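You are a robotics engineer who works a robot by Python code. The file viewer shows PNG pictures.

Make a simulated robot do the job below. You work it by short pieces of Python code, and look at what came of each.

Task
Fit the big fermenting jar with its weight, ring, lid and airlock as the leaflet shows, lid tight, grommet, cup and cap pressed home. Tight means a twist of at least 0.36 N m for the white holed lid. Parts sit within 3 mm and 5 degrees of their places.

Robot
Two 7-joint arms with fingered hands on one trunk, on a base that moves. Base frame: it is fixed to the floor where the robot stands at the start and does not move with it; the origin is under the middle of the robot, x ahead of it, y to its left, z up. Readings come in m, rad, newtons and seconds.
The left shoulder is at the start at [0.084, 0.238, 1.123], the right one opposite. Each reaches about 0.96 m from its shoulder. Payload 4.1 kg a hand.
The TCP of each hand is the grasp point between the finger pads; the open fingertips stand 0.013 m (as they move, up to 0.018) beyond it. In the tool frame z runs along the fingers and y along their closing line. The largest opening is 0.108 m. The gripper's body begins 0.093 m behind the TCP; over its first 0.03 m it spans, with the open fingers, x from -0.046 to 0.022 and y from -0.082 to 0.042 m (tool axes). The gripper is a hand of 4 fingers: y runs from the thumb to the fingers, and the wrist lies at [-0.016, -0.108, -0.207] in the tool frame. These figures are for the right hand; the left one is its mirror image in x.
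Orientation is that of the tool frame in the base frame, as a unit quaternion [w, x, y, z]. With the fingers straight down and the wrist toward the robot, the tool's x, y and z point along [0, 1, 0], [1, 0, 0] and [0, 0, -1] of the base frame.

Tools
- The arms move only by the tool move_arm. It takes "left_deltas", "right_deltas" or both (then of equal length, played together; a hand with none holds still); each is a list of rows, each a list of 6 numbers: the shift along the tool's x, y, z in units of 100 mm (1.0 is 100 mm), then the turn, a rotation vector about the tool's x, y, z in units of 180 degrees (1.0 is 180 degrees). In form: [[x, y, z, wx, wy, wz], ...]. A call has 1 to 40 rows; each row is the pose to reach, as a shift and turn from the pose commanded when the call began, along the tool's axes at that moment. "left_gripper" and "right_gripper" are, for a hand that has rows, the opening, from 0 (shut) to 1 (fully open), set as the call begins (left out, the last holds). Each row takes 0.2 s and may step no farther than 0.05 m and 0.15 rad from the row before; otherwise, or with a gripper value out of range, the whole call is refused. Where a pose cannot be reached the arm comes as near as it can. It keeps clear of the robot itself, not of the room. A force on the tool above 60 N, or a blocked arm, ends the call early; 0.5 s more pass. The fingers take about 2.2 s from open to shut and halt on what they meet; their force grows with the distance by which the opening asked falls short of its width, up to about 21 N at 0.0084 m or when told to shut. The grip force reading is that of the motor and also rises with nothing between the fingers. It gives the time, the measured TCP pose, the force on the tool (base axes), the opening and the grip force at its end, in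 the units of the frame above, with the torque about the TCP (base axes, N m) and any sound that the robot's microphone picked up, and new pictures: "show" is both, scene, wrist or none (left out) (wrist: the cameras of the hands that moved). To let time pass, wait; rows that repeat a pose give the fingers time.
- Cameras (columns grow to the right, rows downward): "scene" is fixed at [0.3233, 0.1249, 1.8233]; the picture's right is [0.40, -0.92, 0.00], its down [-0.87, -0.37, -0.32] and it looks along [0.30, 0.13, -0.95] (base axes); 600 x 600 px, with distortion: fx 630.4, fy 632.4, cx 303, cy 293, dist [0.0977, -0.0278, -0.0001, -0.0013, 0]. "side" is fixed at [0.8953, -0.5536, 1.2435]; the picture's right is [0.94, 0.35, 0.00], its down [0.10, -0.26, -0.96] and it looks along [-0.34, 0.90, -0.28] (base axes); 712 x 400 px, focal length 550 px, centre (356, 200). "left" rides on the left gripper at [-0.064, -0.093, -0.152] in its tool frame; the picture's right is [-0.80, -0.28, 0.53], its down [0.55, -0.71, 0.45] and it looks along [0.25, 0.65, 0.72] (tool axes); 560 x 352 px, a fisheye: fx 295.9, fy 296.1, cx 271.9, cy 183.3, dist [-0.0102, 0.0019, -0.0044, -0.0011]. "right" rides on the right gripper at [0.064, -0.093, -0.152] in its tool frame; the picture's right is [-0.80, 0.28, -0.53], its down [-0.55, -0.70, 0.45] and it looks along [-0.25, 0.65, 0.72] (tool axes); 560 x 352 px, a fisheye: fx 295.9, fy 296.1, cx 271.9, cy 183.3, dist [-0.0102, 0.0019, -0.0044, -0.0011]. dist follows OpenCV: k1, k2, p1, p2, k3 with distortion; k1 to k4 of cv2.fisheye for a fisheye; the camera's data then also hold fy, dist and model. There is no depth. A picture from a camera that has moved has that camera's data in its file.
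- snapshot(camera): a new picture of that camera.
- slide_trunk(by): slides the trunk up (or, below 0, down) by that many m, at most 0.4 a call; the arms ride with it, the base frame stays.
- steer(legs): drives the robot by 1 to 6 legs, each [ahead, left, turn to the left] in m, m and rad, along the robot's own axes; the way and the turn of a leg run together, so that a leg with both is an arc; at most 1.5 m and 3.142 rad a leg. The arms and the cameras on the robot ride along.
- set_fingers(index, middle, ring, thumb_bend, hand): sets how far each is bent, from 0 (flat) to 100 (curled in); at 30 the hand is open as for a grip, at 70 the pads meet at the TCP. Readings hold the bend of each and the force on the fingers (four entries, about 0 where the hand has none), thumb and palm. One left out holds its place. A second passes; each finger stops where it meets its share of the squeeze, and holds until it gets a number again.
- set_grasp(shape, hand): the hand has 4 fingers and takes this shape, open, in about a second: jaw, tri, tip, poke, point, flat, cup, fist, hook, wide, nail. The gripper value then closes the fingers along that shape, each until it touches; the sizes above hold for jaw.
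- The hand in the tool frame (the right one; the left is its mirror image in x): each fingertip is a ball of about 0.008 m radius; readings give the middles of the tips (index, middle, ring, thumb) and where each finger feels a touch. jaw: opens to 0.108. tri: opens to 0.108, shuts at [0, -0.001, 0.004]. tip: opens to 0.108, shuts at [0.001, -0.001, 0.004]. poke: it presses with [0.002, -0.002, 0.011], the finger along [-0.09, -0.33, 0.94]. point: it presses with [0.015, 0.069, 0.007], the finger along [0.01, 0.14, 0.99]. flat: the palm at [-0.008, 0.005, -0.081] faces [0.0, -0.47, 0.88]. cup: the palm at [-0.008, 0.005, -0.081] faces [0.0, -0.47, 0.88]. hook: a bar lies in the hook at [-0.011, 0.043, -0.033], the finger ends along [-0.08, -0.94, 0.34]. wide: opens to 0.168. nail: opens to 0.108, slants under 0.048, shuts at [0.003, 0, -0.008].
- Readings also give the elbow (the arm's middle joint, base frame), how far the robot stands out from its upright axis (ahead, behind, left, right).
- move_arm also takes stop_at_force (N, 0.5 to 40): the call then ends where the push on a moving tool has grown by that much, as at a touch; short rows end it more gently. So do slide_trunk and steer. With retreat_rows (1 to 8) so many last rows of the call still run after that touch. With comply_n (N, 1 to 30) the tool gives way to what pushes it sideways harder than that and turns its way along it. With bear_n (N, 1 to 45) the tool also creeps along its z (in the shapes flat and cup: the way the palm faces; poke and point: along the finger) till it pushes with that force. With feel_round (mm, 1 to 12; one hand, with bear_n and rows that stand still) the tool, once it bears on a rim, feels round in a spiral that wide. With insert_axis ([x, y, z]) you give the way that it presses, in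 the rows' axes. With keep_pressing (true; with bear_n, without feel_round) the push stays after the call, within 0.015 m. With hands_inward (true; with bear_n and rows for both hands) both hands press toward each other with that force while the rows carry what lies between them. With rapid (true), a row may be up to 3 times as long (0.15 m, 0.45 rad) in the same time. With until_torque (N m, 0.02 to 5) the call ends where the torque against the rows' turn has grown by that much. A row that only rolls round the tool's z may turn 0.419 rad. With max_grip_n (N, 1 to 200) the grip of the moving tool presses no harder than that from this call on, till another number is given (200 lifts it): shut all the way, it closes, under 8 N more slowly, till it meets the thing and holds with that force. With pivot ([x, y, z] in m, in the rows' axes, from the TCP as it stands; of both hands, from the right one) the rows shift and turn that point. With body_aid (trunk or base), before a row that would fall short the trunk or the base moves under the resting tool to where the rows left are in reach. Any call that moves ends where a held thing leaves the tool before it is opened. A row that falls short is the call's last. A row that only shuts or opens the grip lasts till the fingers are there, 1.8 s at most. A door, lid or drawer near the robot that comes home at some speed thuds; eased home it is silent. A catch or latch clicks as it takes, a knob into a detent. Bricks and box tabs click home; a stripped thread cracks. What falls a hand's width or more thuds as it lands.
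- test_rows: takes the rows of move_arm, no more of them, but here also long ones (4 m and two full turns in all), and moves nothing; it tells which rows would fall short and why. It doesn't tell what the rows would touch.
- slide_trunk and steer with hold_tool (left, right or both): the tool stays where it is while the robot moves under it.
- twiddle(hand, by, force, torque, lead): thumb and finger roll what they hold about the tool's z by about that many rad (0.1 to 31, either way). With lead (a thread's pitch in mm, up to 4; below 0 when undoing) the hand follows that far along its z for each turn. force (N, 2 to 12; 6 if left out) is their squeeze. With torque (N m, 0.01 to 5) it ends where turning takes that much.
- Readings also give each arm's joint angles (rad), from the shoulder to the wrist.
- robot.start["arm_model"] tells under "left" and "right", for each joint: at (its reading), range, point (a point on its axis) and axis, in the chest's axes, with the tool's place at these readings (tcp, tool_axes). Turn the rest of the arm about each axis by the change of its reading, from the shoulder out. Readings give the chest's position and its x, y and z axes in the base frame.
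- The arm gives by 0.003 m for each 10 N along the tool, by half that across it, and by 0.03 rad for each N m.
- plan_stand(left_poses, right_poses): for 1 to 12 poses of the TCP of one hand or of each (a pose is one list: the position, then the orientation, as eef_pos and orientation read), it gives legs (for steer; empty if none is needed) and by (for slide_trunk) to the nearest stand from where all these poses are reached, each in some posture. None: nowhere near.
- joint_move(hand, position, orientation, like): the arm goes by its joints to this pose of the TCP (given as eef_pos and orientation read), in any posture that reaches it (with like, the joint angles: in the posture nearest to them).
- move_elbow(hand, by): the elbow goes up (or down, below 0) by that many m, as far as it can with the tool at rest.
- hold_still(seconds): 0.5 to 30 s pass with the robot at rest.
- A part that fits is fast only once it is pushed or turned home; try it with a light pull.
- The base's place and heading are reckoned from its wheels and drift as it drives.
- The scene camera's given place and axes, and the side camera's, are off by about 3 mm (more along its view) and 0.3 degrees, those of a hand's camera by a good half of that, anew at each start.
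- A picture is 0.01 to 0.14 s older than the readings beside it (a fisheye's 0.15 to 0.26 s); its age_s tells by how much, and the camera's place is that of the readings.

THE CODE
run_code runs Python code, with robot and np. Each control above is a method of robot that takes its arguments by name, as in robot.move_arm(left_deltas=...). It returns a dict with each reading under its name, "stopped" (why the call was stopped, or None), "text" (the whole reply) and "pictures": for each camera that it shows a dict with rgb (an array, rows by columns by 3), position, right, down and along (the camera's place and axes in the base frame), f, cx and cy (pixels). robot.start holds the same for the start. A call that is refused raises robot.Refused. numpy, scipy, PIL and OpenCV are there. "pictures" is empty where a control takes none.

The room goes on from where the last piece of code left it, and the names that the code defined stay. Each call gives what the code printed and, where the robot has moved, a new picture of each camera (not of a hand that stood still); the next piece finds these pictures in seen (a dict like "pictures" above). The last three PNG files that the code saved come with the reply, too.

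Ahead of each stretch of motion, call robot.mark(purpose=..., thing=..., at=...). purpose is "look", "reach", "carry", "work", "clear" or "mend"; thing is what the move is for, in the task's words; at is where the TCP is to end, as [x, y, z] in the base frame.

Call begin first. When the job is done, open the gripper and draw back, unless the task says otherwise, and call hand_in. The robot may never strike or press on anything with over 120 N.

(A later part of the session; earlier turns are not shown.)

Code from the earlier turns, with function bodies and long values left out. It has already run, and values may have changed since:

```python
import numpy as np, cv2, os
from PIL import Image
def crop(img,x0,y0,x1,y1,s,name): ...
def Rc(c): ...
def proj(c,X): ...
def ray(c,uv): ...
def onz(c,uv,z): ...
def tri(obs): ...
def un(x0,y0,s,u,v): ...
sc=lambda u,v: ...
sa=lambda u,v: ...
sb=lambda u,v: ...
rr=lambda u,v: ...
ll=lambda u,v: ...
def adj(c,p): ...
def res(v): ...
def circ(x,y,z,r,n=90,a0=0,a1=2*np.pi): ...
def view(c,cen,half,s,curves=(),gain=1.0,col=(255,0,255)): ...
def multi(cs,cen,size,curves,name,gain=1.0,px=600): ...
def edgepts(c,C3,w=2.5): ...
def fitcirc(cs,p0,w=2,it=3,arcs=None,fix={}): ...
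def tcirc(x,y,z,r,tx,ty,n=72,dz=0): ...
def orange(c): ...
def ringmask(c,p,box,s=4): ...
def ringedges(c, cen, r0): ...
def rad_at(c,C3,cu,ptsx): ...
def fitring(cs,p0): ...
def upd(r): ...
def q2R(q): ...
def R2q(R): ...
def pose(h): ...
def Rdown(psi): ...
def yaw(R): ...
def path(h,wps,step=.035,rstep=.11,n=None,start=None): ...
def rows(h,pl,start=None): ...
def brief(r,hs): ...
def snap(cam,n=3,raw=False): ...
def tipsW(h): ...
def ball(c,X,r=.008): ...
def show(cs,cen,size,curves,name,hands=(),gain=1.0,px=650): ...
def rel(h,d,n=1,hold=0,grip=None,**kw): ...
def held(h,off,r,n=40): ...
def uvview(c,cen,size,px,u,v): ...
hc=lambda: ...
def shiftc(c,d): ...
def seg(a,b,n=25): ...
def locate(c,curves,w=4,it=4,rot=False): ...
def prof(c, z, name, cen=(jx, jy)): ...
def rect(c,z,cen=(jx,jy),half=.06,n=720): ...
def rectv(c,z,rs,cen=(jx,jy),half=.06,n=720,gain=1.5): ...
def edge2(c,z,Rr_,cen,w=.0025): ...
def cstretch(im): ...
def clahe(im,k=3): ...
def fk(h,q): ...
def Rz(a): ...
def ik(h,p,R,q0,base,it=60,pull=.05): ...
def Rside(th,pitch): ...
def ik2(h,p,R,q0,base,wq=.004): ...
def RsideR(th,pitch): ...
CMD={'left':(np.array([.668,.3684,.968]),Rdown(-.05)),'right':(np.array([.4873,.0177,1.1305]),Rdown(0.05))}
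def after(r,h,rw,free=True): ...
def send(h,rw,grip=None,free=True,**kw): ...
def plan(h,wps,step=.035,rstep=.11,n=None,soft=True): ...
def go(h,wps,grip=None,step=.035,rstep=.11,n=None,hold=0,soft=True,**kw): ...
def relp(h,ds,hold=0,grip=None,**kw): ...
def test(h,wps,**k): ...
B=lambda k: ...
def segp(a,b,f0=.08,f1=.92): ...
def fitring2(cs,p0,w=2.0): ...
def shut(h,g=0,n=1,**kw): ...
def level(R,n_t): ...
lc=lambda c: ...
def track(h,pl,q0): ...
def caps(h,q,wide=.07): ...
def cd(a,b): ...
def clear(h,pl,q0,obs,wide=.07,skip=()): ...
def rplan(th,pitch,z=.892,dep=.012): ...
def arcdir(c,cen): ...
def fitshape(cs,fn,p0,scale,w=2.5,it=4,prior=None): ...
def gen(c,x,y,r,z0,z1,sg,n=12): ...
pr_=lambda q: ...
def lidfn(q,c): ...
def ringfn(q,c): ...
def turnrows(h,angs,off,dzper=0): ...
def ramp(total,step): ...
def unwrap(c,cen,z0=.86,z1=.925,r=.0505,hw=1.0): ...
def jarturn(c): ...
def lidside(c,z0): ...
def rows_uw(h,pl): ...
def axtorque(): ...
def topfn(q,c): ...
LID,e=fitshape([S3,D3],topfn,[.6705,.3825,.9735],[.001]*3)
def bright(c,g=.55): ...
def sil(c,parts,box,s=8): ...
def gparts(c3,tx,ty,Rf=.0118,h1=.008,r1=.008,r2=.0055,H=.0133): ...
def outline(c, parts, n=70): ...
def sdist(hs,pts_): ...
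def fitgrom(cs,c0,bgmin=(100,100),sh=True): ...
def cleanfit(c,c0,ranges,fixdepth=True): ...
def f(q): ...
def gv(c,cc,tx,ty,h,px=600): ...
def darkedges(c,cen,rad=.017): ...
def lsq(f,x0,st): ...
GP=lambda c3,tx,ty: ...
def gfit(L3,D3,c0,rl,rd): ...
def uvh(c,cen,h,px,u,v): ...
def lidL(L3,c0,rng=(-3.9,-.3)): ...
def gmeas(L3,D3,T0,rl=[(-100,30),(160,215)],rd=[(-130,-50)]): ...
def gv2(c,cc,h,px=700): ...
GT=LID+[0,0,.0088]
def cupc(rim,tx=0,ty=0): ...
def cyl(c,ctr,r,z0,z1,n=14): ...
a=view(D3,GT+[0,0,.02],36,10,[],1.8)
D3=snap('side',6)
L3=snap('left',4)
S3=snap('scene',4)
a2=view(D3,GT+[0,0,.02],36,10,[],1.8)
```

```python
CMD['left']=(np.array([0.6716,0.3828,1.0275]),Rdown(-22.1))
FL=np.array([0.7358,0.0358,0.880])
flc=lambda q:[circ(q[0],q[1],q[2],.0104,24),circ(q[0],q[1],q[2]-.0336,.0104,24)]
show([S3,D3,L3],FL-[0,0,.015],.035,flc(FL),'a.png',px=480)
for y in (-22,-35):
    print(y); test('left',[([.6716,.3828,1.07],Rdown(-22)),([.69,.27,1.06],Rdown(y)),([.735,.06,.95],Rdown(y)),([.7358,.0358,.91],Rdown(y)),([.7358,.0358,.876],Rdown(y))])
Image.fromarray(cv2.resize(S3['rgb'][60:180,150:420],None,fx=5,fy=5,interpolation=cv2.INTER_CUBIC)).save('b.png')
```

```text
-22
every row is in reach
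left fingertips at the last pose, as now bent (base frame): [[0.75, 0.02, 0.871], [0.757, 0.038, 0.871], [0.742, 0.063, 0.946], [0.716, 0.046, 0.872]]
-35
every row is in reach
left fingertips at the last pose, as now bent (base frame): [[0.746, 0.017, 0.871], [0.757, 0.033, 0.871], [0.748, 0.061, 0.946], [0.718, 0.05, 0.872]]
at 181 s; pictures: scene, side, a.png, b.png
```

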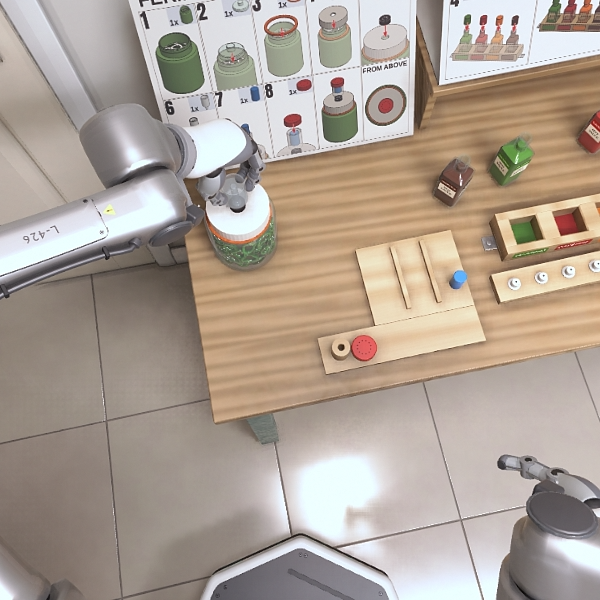

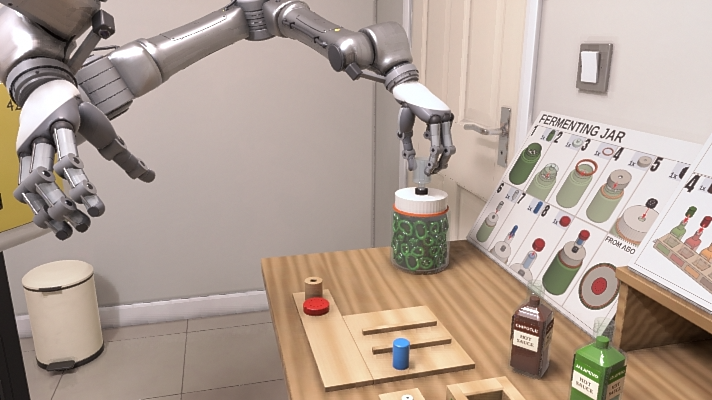

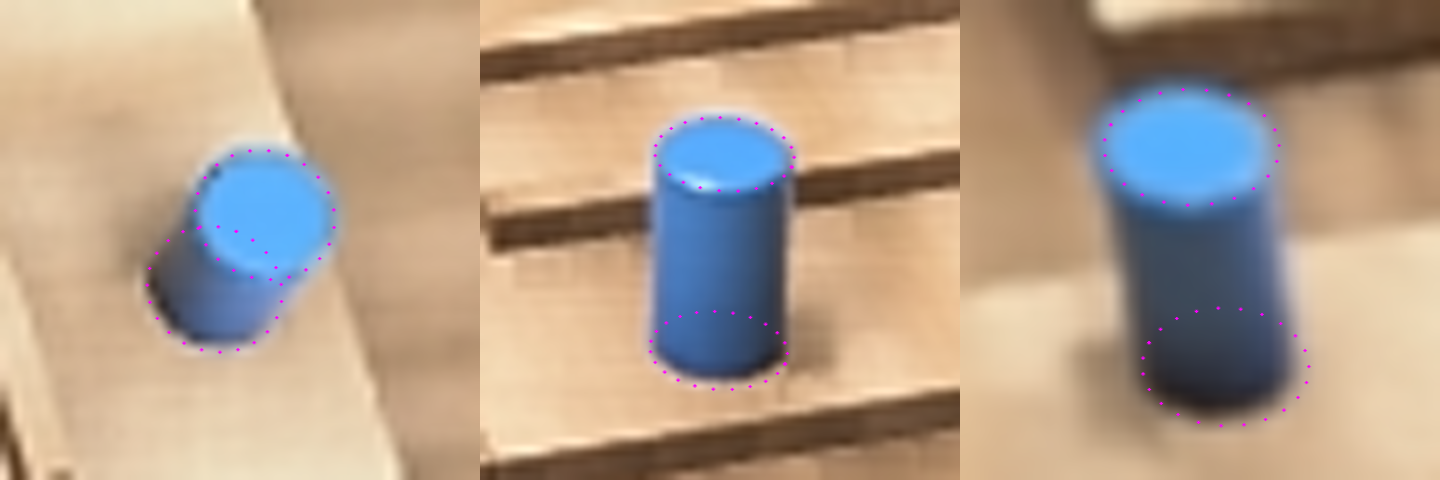

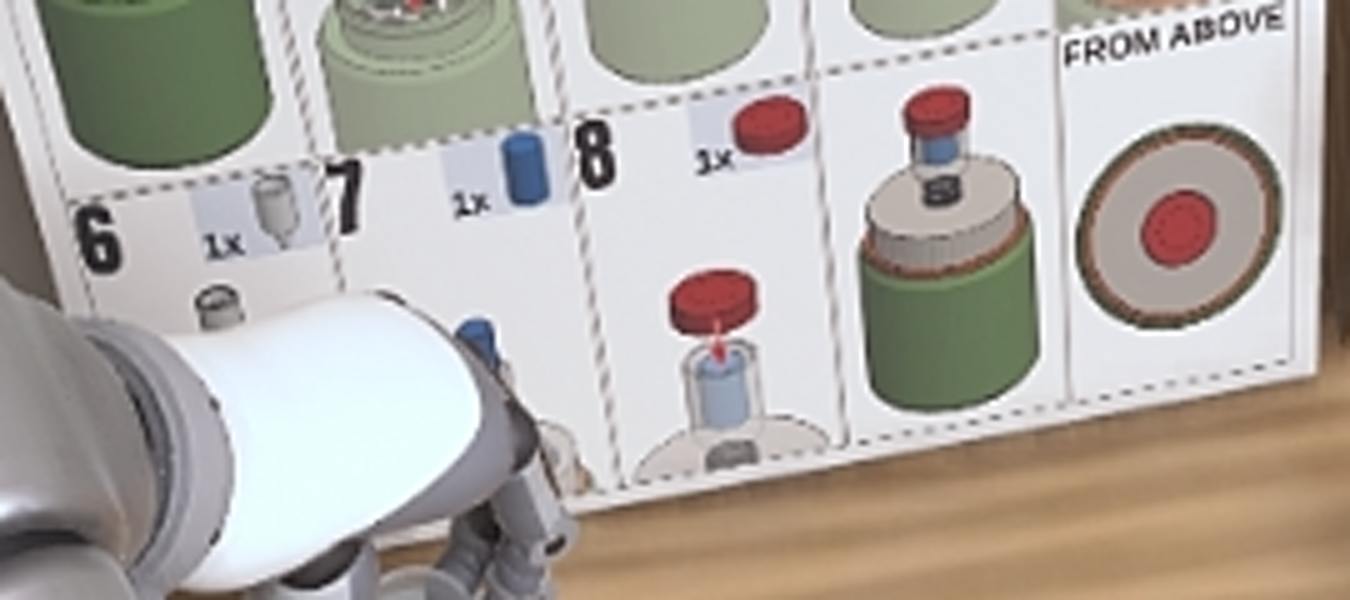

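```python
robot.mark(purpose='clear',thing='airlock cup',at=[0.6716,0.3828,1.07])
r=relp('left',[[0,0,-.001],[0,0,-.001],[0,0,-.001],[0,0,.006],[0,0,.022],[0,0,.042]],grip=.45)
robot.mark(purpose='reach',thing='blue float',at=[0.7358,0.0358,0.902])
r=go('left',[([.678,.345,1.075],Rdown(-23)),([.70,.24,1.04],Rdown(-25)),([.733,.06,.945],Rdown(-28)),([.7362,.035,.918],Rdown(-28)),([.7362,.035,.903],Rdown(-28))],hold=2)
L3=snap('left',4); D3=snap('side',6); S3=snap('scene',6)
show([S3,D3,L3],FL,.05,flc(FL),'a.png',['left'],px=480)
RIM=np.array([LID[0],LID[1],1.0375])
show([S3,D3],RIM-[0,0,.025],.05,cupc(RIM),'b.png',px=700,gain=1.5)
```

```text
t 183.2 stopped: None
left p [0.6697 0.3847 1.0696] yaw -22.2 z [ 0.002 -0.003 -1.   ] F [0.6, 0.7, -0.2] T [0.02, -0.04, -0.02] w 0.0496 gf 0.1
  tips [[-0.0093, 0.0326, 0.0042], [0.0089, 0.0325, 0.0043], [0.0277, -0.0073, -0.0604], [0.0033, -0.0322, 0.003]] ff [0.0, 0.1, 0.0, 0.0, 0.0, 0.1] bend [52.0, 52.0, 95.0, 51.0]
  q [1.983, 1.506, -1.915, 1.843, 1.789, -0.768, 0.291] elbow [0.245, 0.5436, 1.3117]
  > left joints allow a turn about the tool's z of: [1.92, -3.316]
  meas-cmd left [-1.9  1.9  0.1] rot [-0.003 -0.002 -0.001]
t 187.2 stopped: None
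left p [0.7378 0.0353 0.9006] yaw -28.0 z [-0.     0.004 -1.   ] F [-0.3, 0.2, 0.5] T [0.01, 0.02, 0.0] w 0.0496 gf 0.0
  tips [[-0.0093, 0.0326, 0.0042], [0.0089, 0.0325, 0.0043], [0.0277, -0.0073, -0.0604], [0.0033, -0.0322, 0.003]] ff [0.0, 0.1, 0.0, 0.0, 0.0, 0.0] bend [52.0, 52.0, 95.0, 51.0]
  q [1.758, 0.742, -1.93, 1.693, 1.107, -0.593, 1.189] elbow [0.4477, 0.345, 1.2485]
  > left_mean force: [-0.03, -0.18, -0.22]
  > right_mean force: [0.13, 0.15, -0.06]
  > left joints allow a turn about the tool's z of: [0.175, -2.269]
  meas-cmd left [ 1.6  0.3 -2.4] rot [0.004 0.    0.   ]
at 187 s; pictures: scene, left, side, a.png, b.png
```

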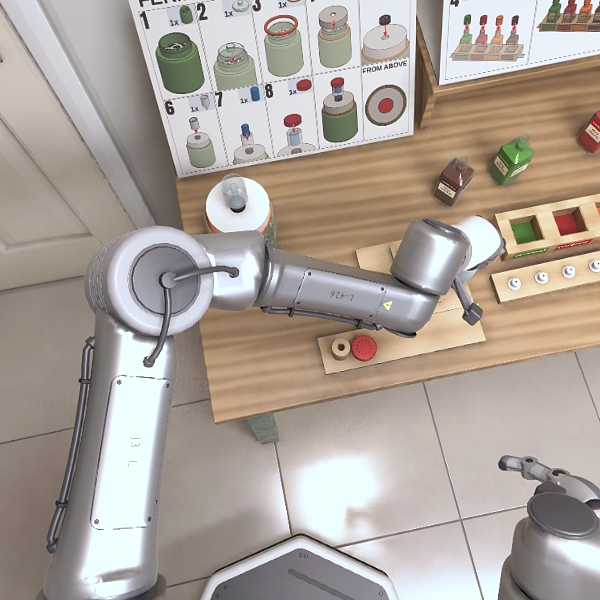

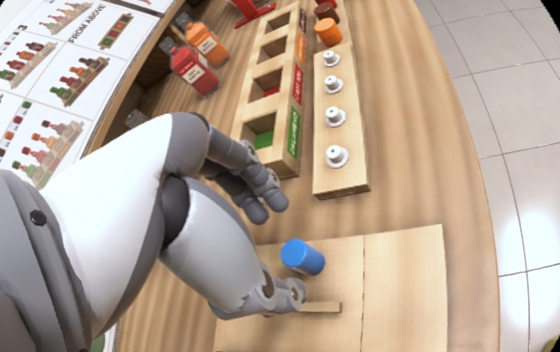

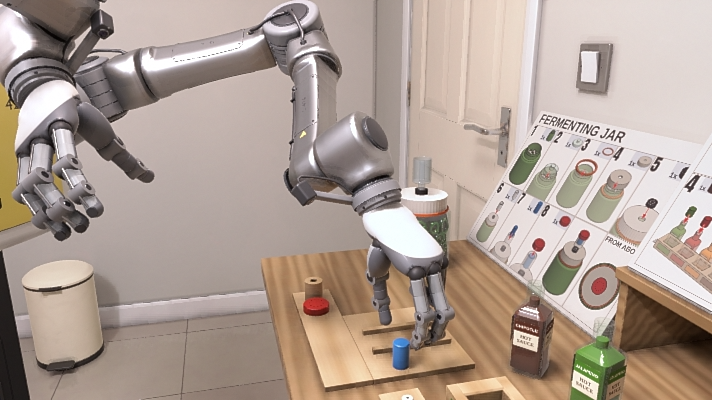

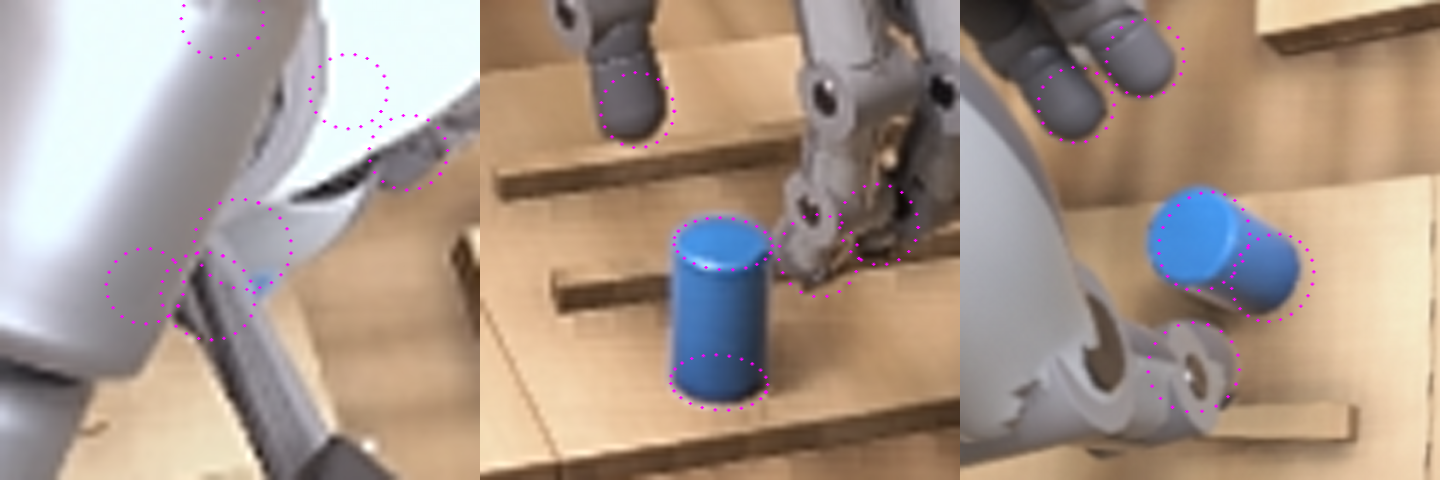

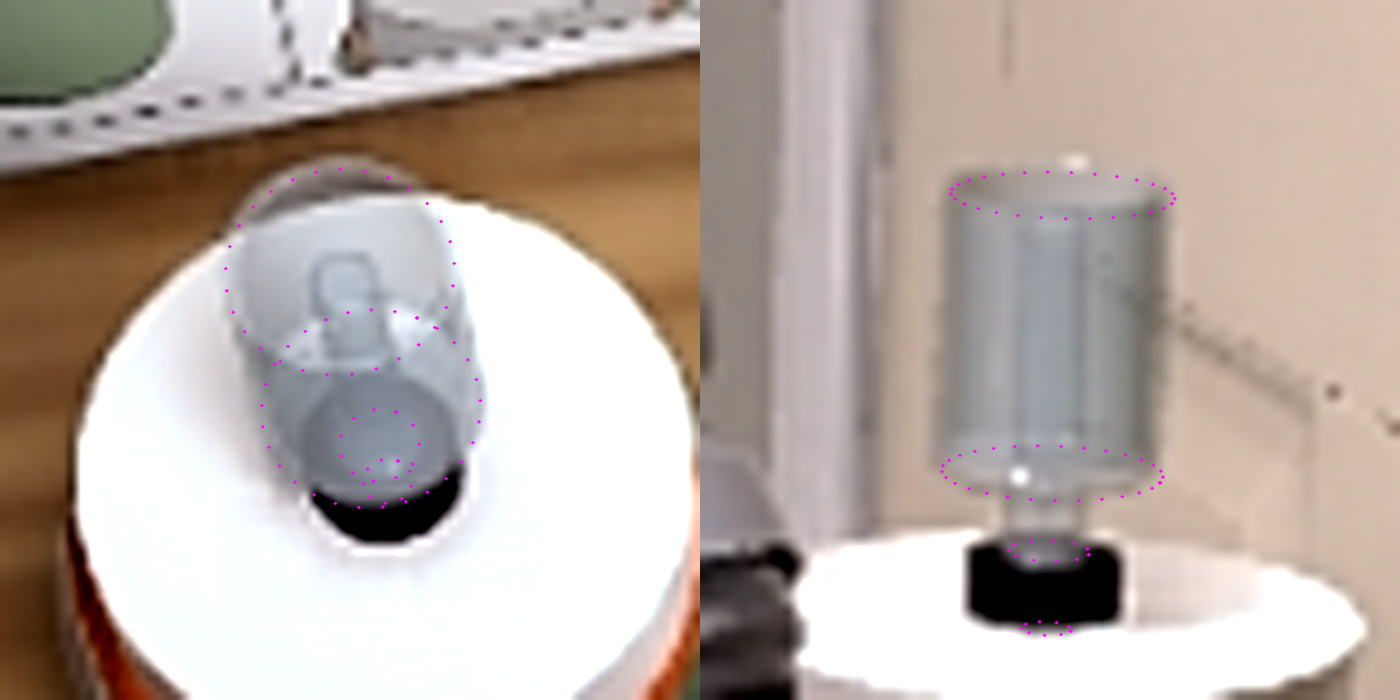

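```python
def bluemask(c):
    im=c['rgb'].astype(float); return (im[...,2]-im[...,0])
def outl(c,P):
    uv=proj(c,P).astype(np.float32); return cv2.convexHull(uv)[:,0,:]
def subedge(c,m,cen,half,lev):
    from skimage import measure
    return None
def contour(c,m,cen,half,lev,s=8):
    uv=proj(c,cen)[0]; x0=int(uv[0]-half); y0=int(uv[1]-half)
    a=cv2.resize(m[y0:y0+2*half,x0:x0+2*half].astype(np.float32),None,fx=s,fy=s,interpolation=cv2.INTER_CUBIC)
    cs,_=cv2.findContours((a>lev).astype(np.uint8),cv2.RETR_EXTERNAL,cv2.CHAIN_APPROX_NONE)
    k=max(cs,key=cv2.contourArea)[:,0,:]; return (k[::4]+.5)/s-.5+[x0,y0]
def sd(poly,E): return np.array([cv2.pointPolygonTest(poly.reshape(-1,1,2).astype(np.float32),(float(x),float(y)),True) for x,y in E])
EL=contour(L3,bluemask(L3),FL-[0,0,.015],40,0); ED=contour(D3,bluemask(D3),FL-[0,0,.015],28,0)
def FP(q,H=.0325,r=.0102): return np.vstack([circ(q[0],q[1],q[2],r,48),circ(q[0],q[1],q[2]-H,r,48)])
f=lambda q:np.r_[sd(outl(L3,FP([q[0],q[1],.880],q[2],q[3])),EL)]
s=lsq(f,np.r_[FL[:2],.0325,.0102],np.array([1e-4]*4)); print(s.x.round(4),np.abs(s.fun).mean())
f=lambda q:np.r_[sd(outl(L3,FP(q[:3],q[3],q[4])),EL),sd(outl(D3,FP(q[:3],q[3],q[4])),ED)]
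s=lsq(f,np.r_[FL,.0325,.0102],np.array([1e-4]*5)); print(s.x.round(4),np.abs(s.fun).mean())
p,R=pose('left'); print('in tool',(R.T@(s.x[:3]-p)).round(4)); print(CMD['left'][0])
```

```text
[0.7399 0.0361 0.0346 0.0101] 0.5985471159326541
[0.7364 0.0354 0.8854 0.0349 0.0095] 0.9800208832455725
in tool [-0.0006 -0.0012  0.0152]
[0.7366   0.035075 0.9024  ]
at 187 s; pictures: none, as the robot has not moved
```

```python
q,e=fitshape([L3],lambda q,c:[circ(q[0],q[1],.880,q[2],40)],np.r_[FL[:2],.0102],[.001]*3,w=2); print(q.round(4),e)
q2,e=fitshape([L3,D3],lambda q,c:[circ(*q,40)],np.r_[FL,.0102],[.001]*4,w=2); print(q2.round(4),e)
a=view(L3,FL-[0,0,.015],36,10,[circ(q[0],q[1],.88,q[2],30),circ(q[0],q[1],.8464,q[2],30)],1.2); b=view(D3,FL-[0,0,.015],24,15,[circ(*q2,30),circ(q2[0],q2[1],.8464,q2[3],30)],1.2)
Image.fromarray(np.hstack([a,b])).save('a.png')
```

```text
[0.7388 0.0363 0.0103] 0.11083837512129516
[0.7381 0.0362 0.8809 0.0103] 0.33031622346083556
at 187 s; pictures: a.png
```

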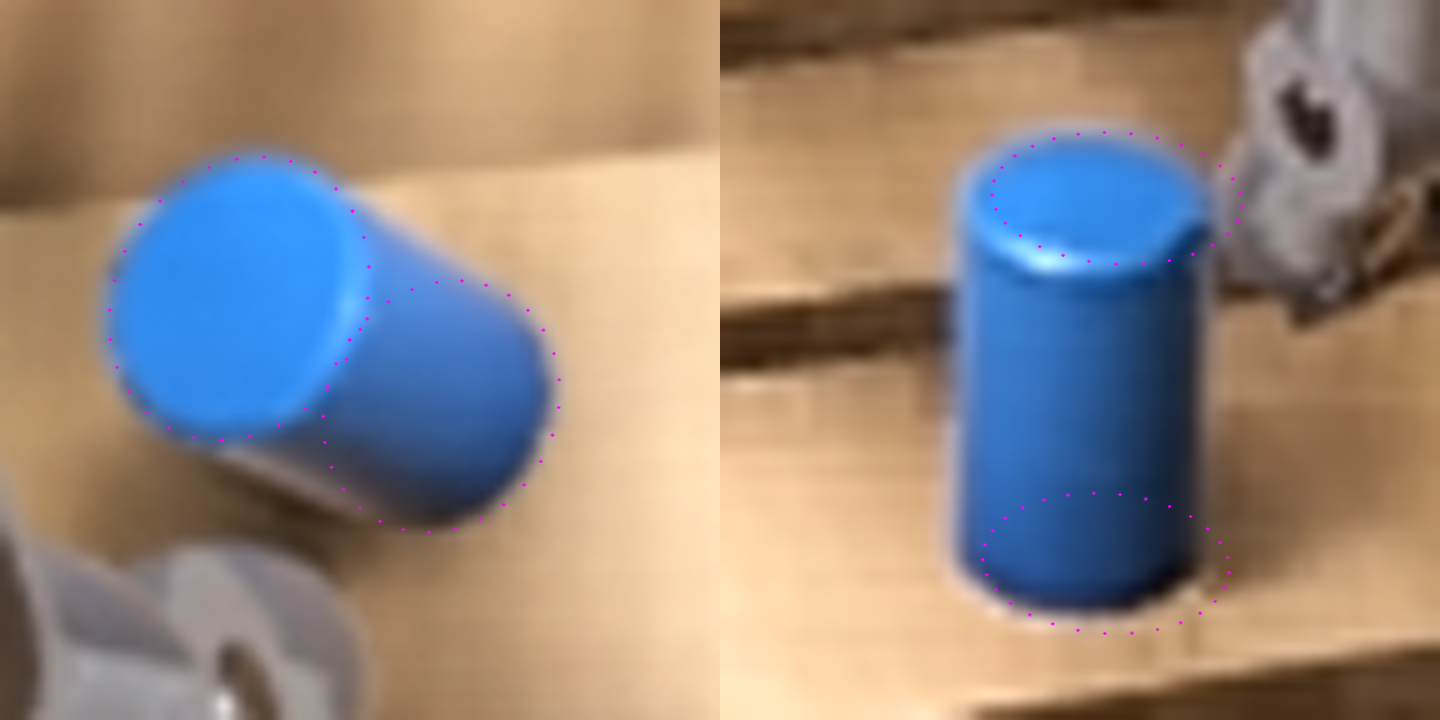

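```python
robot.mark(purpose='reach',thing='blue float',at=[0.7366,0.036,0.878])
r=relp('left',[[0,.0008,-.009],[0,.0008,-.018],[0,.0008,-.0225],[0,.0008,-.0244]],hold=2,grip=.28)
L3=snap('left',4); D3=snap('side',6)
show([D3,L3],FL,.035,flc(FL),'a.png',['left'],px=700)
```

```text
t 188.9 stopped: None
left p [0.7375 0.0357 0.8783] yaw -28.0 z [-0.     0.004 -1.   ] F [0.5, 0.8, -0.1] T [0.01, 0.03, -0.01] w 0.0304 gf 0.0
  tips [[-0.009, 0.0224, 0.0044], [0.0103, 0.0221, 0.0025], [0.0268, -0.0077, -0.0609], [0.0006, -0.0214, 0.0029]] ff [0.1, 0.0, 0.1, 0.0, 0.1, 0.1] bend [60.0, 60.0, 96.0, 59.0]
  q [1.707, 0.728, -1.923, 1.676, 1.045, -0.59, 1.215] elbow [0.4521, 0.3462, 1.2264]
  > left_mean force: [-0.03, -0.07, 0.25]
  > right_mean force: [-0.03, 0.04, -0.11]
  > left joints allow a turn about the tool's z of: [0.175, -2.269]
  meas-cmd left [ 0.9 -0.2  0.3] rot [0.003 0.    0.   ]
at 189 s; pictures: scene, left, side, a.png
```

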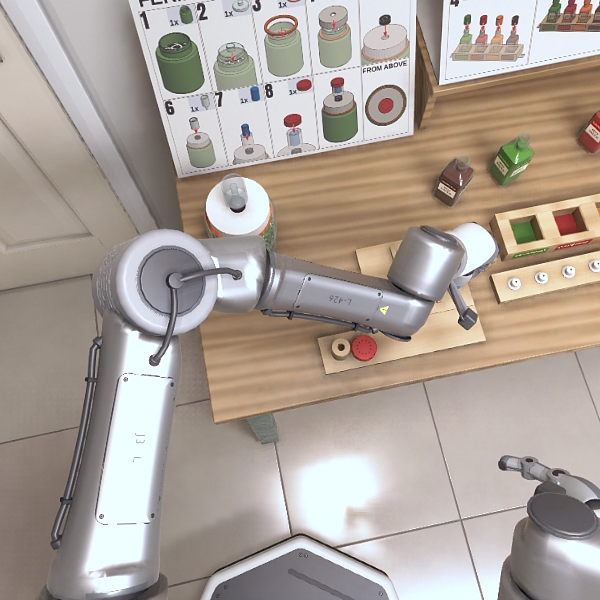

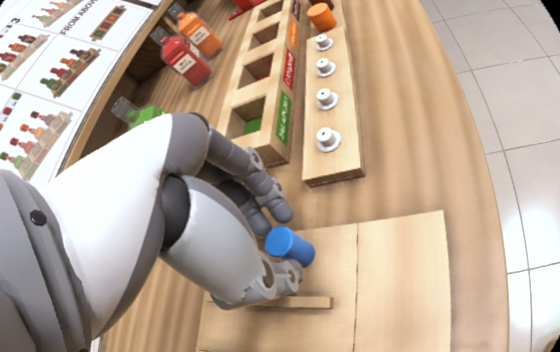

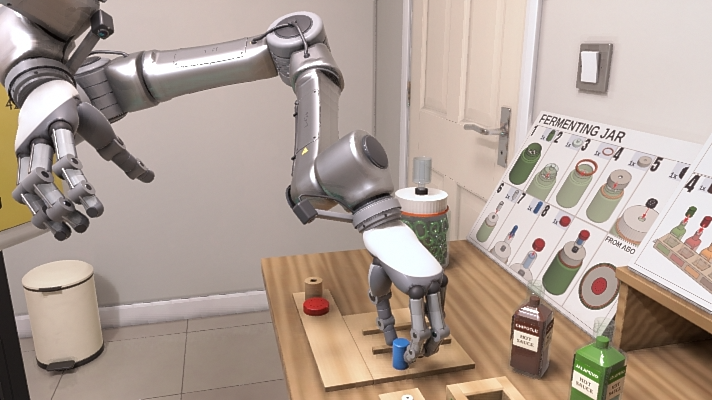

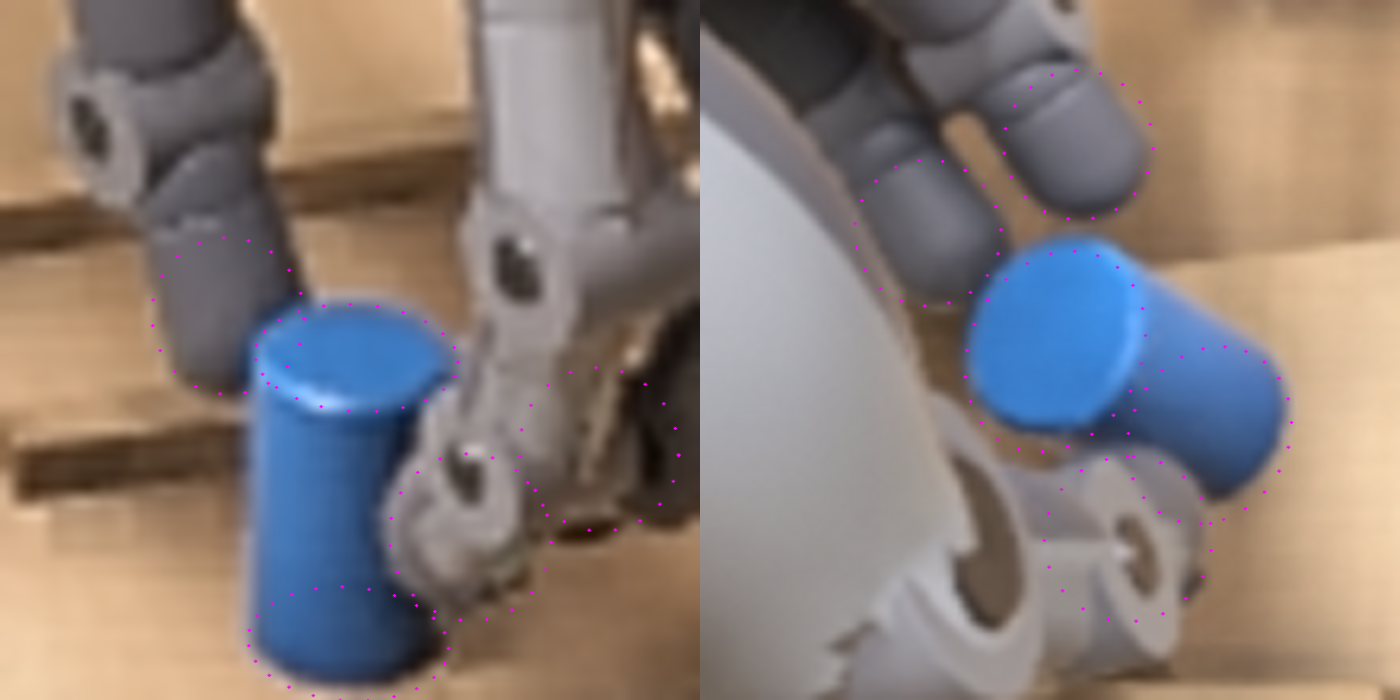

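```python
r=relp('left',[[-.0016,.0008,0]])
r=shut('left',0,n=4,max_grip_n=7)
L3=snap('left',4); D3=snap('side',6)
show([D3,L3],FL,.035,flc(FL),'a.png',['left'],px=700)
```

```text
t 189.4 stopped: None
left p [0.7366 0.0379 0.8774] yaw -28.0 z [-0.001  0.009 -1.   ] F [-0.1, -0.4, 0.1] T [-0.01, 0.02, 0.0] w 0.0303 gf 0.0
  tips [[-0.0088, 0.0229, 0.0042], [0.0104, 0.0225, 0.0041], [0.027, -0.0065, -0.0604], [0.0011, -0.0229, 0.0024]] ff [0.0, 0.1, 0.0, 0.0, 0.0, 0.0] bend [59.0, 59.0, 95.0, 59.0]
  q [1.707, 0.731, -1.922, 1.682, 1.038, -0.592, 1.22] elbow [0.45, 0.3469, 1.2279]
  > left joints allow a turn about the tool's z of: [0.175, -2.269]
  meas-cmd left [ 1.4  1.3 -0.7] rot [0.007 0.001 0.   ]
t 191.3 stopped: None
left p [0.7367 0.038  0.8775] yaw -28.0 z [ 0.     0.007 -1.   ] F [-0.6, -0.7, -0.2] T [0.04, 0.0, 0.0] w 0.0144 gf 6.1
  tips [[-0.0088, 0.0155, 0.0041], [0.0087, 0.0133, 0.0041], [0.027, -0.0061, -0.0676], [0.0001, -0.0149, 0.0032]] ff [2.7, 2.1, 0.0, 0.0, 4.3, 0.0] bend [64.0, 66.0, 100.0, 64.0]
  q [1.707, 0.731, -1.923, 1.682, 1.04, -0.592, 1.218] elbow [0.45, 0.3469, 1.2279]
  > left_mean force: [-0.12, -0.12, 0.18]
  > left_touch: [[-0.0063, 0.0105, 0.0038], [0.0045, 0.0088, 0.0042], -, [0.001, -0.0092, 0.003]]
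  > right_mean force: [0.02, -0.14, 0.06]
  > left joints allow a turn about the tool's z of: [0.175, -2.269]
  meas-cmd left [ 1.1  1.1 -0.4] rot [ 0.004 -0.001  0.   ]
at 191 s; pictures: scene, left, side, a.png
```

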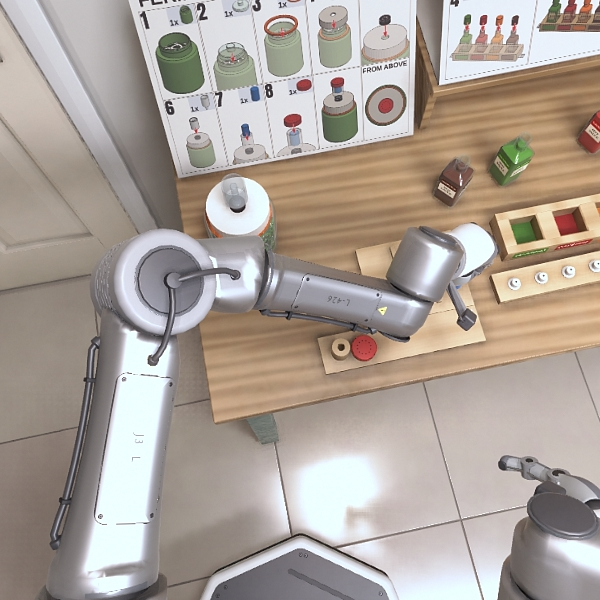

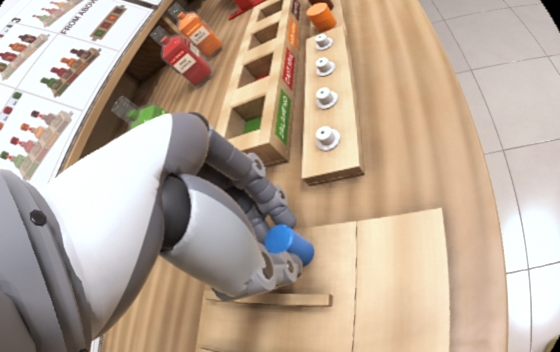

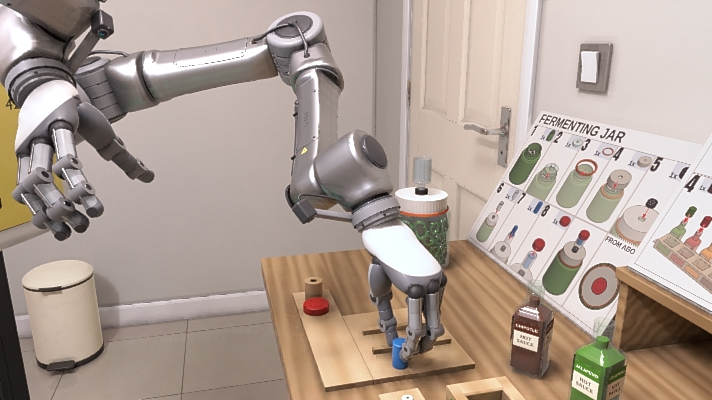

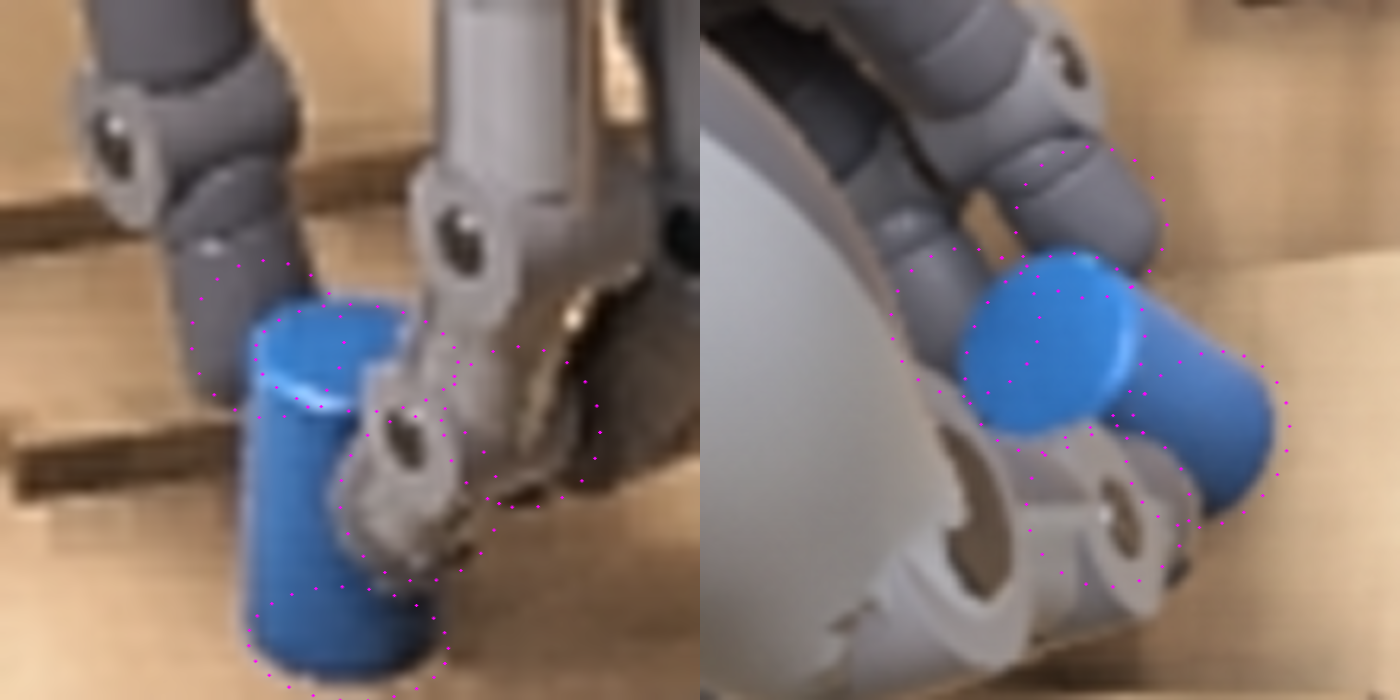

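```python
robot.mark(purpose='carry',thing='blue float',at=[0.6713,0.3857,1.052])
p0=CMD['left'][0]
r=relp('left',[[0,0,.005],[0,0,.014],[0,0,.03]])
r=go('left',[(p0+[-.003,.02,.075],Rdown(-27)),([.71,.2,1.05],Rdown(-25)),([.68,.33,1.095],Rdown(-22)),([.6713,.3857,1.094],Rdown(-22)),([.6713,.3857,1.080],Rdown(-22))],hold=2)
L3=snap('left',4); D3=snap('side',6); S3=snap('scene',6)
RIM=np.array([LID[0],LID[1],1.038])
show([S3,D3,L3],RIM+[0,0,.005],.05,cupc(RIM)[:2],'a.png',px=480,gain=1.3)
```

```text
t 192.4 stopped: None
left p [0.7356 0.038  0.9067] yaw -28.0 z [ 0.     0.007 -1.   ] F [0.0, 0.7, 0.5] T [-0.01, -0.01, 0.03] w 0.0143 gf 6.7
  tips [[-0.0099, 0.0154, 0.0038], [0.0087, 0.0133, 0.0041], [0.0263, -0.0049, -0.07], [0.0001, -0.0149, 0.0032]] ff [3.6, 2.4, 0.0, 0.0, 5.9, 0.1] bend [64.0, 66.0, 100.0, 64.0]
  q [1.772, 0.747, -1.932, 1.702, 1.122, -0.595, 1.183] elbow [0.4416, 0.3475, 1.2517]
  > left_touch: [[-0.0069, 0.0106, 0.0042], [0.0042, 0.009, 0.0039], -, [-0.0007, -0.0089, 0.0025]]
  > left joints allow a turn about the tool's z of: [0.175, -2.269]
  meas-cmd left [-0.3  0.8 -1.1] rot [ 0.003 -0.     0.   ]
t 196.8 stopped: None
left p [0.6695 0.386  1.0794] yaw -21.9 z [ 0.001 -0.002 -1.   ] F [0.1, 0.1, -0.3] T [-0.03, 0.03, 0.05] w 0.0149 gf 7.6
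  tips [[-0.009, 0.0162, 0.0034], [0.0087, 0.0133, 0.0041], [0.0263, -0.0049, -0.07], [0.0001, -0.0149, 0.0032]] ff [4.9, 3.0, 0.1, 0.0, 5.9, 0.0] bend [64.0, 66.0, 100.0, 65.0]
  q [2.016, 1.503, -1.934, 1.829, 1.815, -0.784, 0.281] elbow [0.2435, 0.5434, 1.3137]
  > left_mean force: [0.1, 0.17, -0.47]
  > left_touch: [[-0.0067, 0.0109, 0.004], [0.0046, 0.0102, 0.0045], -, [0.0004, -0.0077, 0.0028]]
  > right_mean force: [0.19, 0.32, -0.04]
  > left joints allow a turn about the tool's z of: [1.745, -3.142]
  meas-cmd left [-1.8  0.3 -0.6] rot [-0.002 -0.001  0.001]
at 197 s; pictures: scene, left, side, a.png
```

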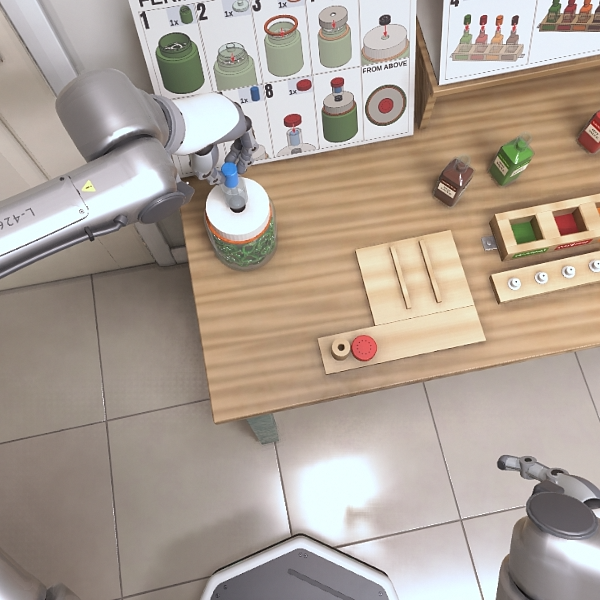

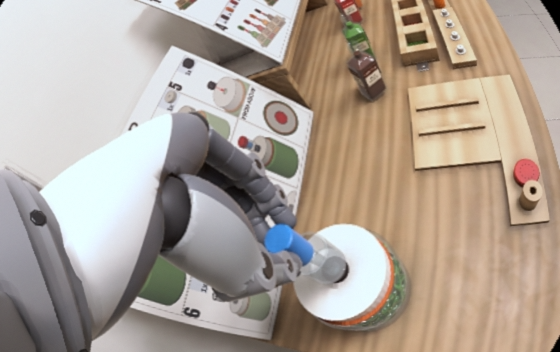

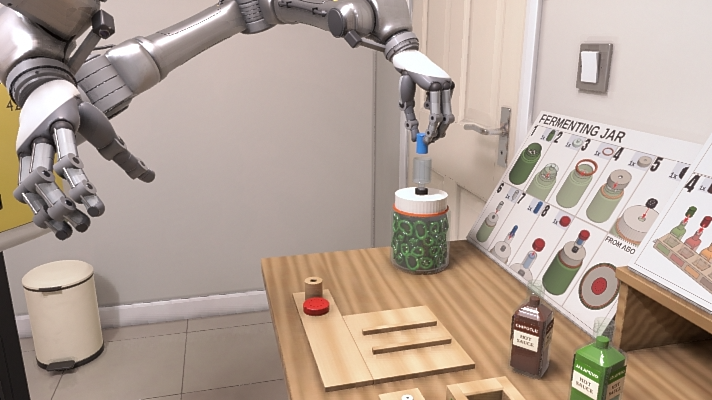

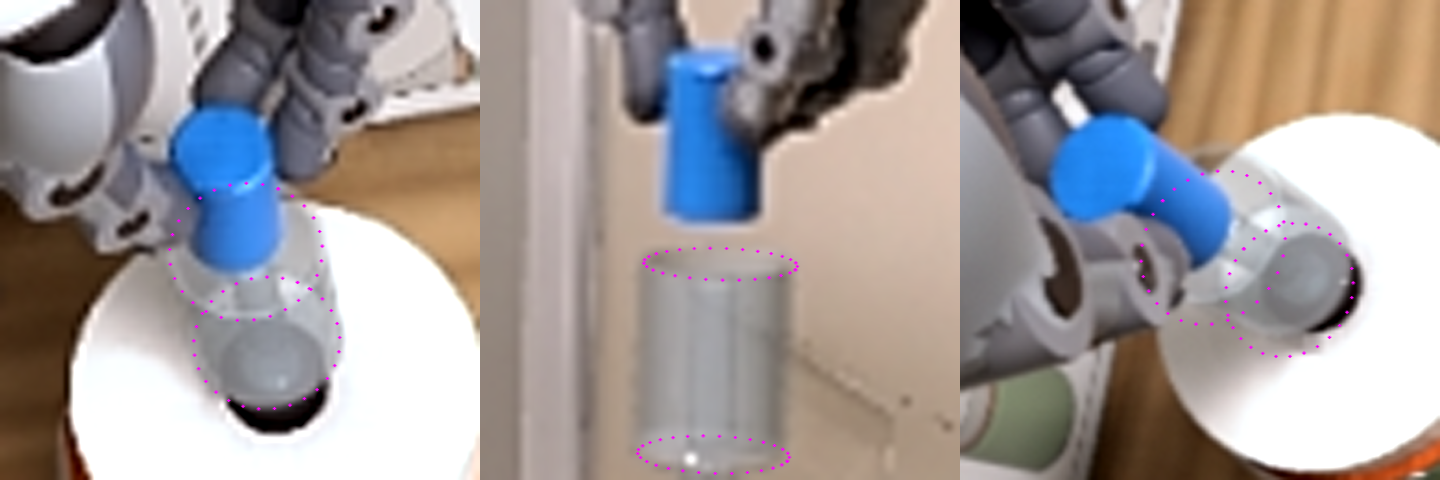

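```python
lL=lidL(L3,LID+[.004,0,0])[0]; print(lL); lL=lL[0]
p,R=pose('left')
ft=p+R@np.array([-.002,.0015,-.0025])
q,e=fitshape([L3],lambda q,c:[circ(q[0],q[1],q[2],.0103,40)],ft,[.001]*3,w=2); print('float top L',q.round(4),e,'tool',(R.T@(q-p)).round(4))
qs,e=fitshape([S3,D3],lambda q,c:[circ(q[0],q[1],q[2],.0103,40)],ft,[.001]*3,w=2); print('float top S,D',qs.round(4),e)
rimL=lL+[0,0,.064]
cu=cupc(rimL)[:2]+[circ(rimL[0],rimL[1],z,.0103,24) for z in (rimL[2]+.0105,rimL[2]+.044)]
a=view(L3,rimL+[0,0,.01],45,8,cu,1.5)
cu=cupc(RIM)[:2]+[circ(RIM[0],RIM[1],z,.0103,24) for z in (RIM[2]+.0105,RIM[2]+.044)]
b=view(S3,RIM+[0,0,.01],30,12,cu,1.5)
Image.fromarray(np.hstack([a,b])).save('a.png')
```

```text
(array([0.67442414, 0.38041816, 0.97435239]), np.float64(0.10405309519141148))
float top L [0.6717 0.3818 1.0826] 0.351342137195603 tool [-0.0031  0.0036 -0.0031]
float top S,D [0.6696 0.3837 1.0824] 0.40158047577665434
at 197 s; pictures: a.png
```

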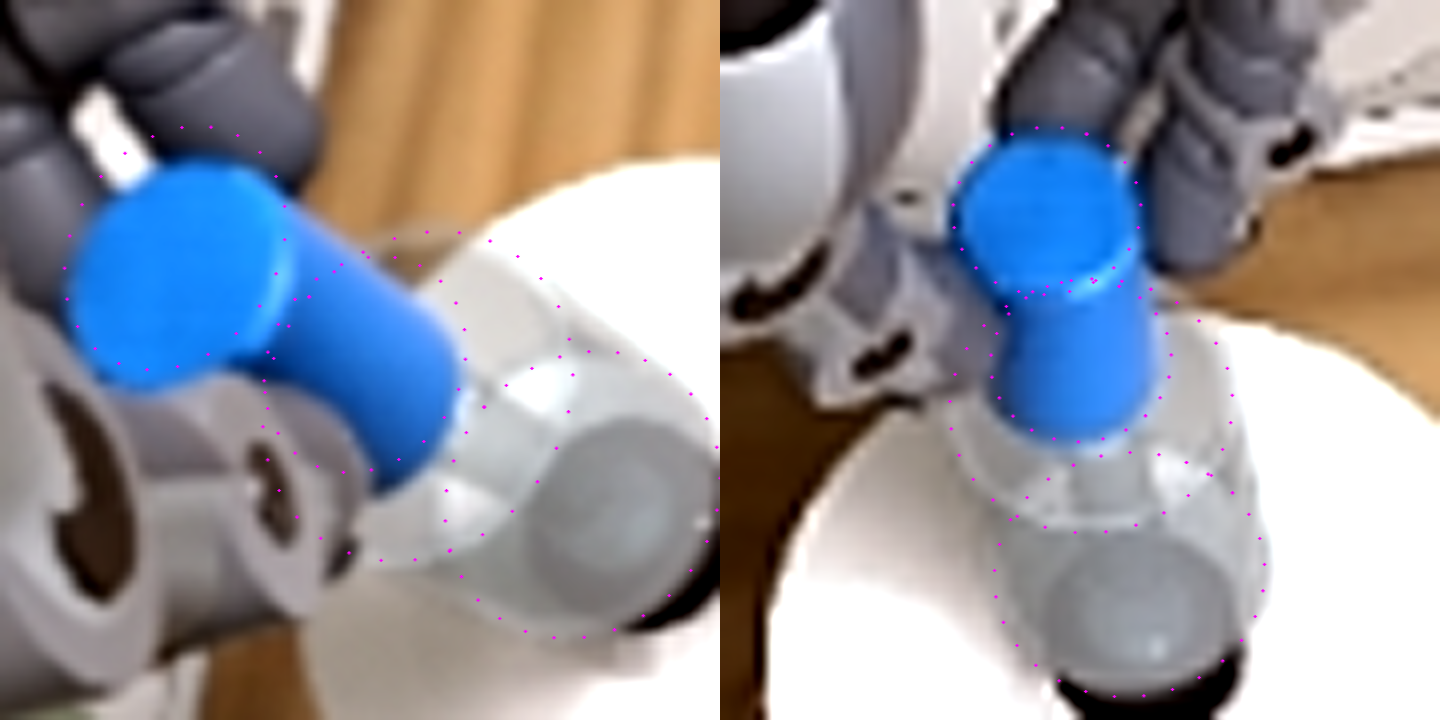

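```python
dx,dy=.0012,-.001
r=relp('left',[[dx,dy,-.004],[dx,dy,-.009],[dx,dy,-.014],[dx,dy,-.019],[dx,dy,-.023],[dx,dy,-.026],[dx,dy,-.028]],hold=1,stop_at_force=2.5)
L3=snap('left',4); D3=snap('side',6); S3=snap('scene',6)
show([S3,D3,L3],RIM+[0,0,-.005],.045,[],'a.png',px=480,gain=1.3)
```

```text
t 198.9 stopped: stopped in row 8 (left hand): the force on the tool changed by as much as was asked; the commanded pose now lies on the row's line, as far along as the tool got
left p [0.6703 0.3857 1.0515] yaw -21.9 z [ 0.001 -0.002 -1.   ] F [0.0, 0.0, 1.5] T [-0.02, -0.01, 0.01] w 0.0141 gf 7.1
  tips [[-0.009, 0.0162, 0.0034], [0.0099, 0.0128, 0.0034], [0.0263, -0.0049, -0.07], [0.0001, -0.0149, 0.0032]] ff [6.4, 2.1, 0.0, 0.0, 5.7, 0.1] bend [64.0, 67.0, 100.0, 65.0]
  q [1.969, 1.503, -1.943, 1.857, 1.761, -0.728, 0.312] elbow [0.2478, 0.5472, 1.3081]
  > left_touch: [[-0.0069, 0.0118, 0.006], [0.0051, 0.0096, 0.0046], -, [0.0004, -0.0073, 0.003]]
  > left joints allow a turn about the tool's z of: [1.92, -3.316]
  > stopped in row 8 (left hand): the force on the tool changed by as much as was asked; the commanded pose now lies on the row's line, as far along as the tool got
at 199 s; pictures: scene, left, side, a.png
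```

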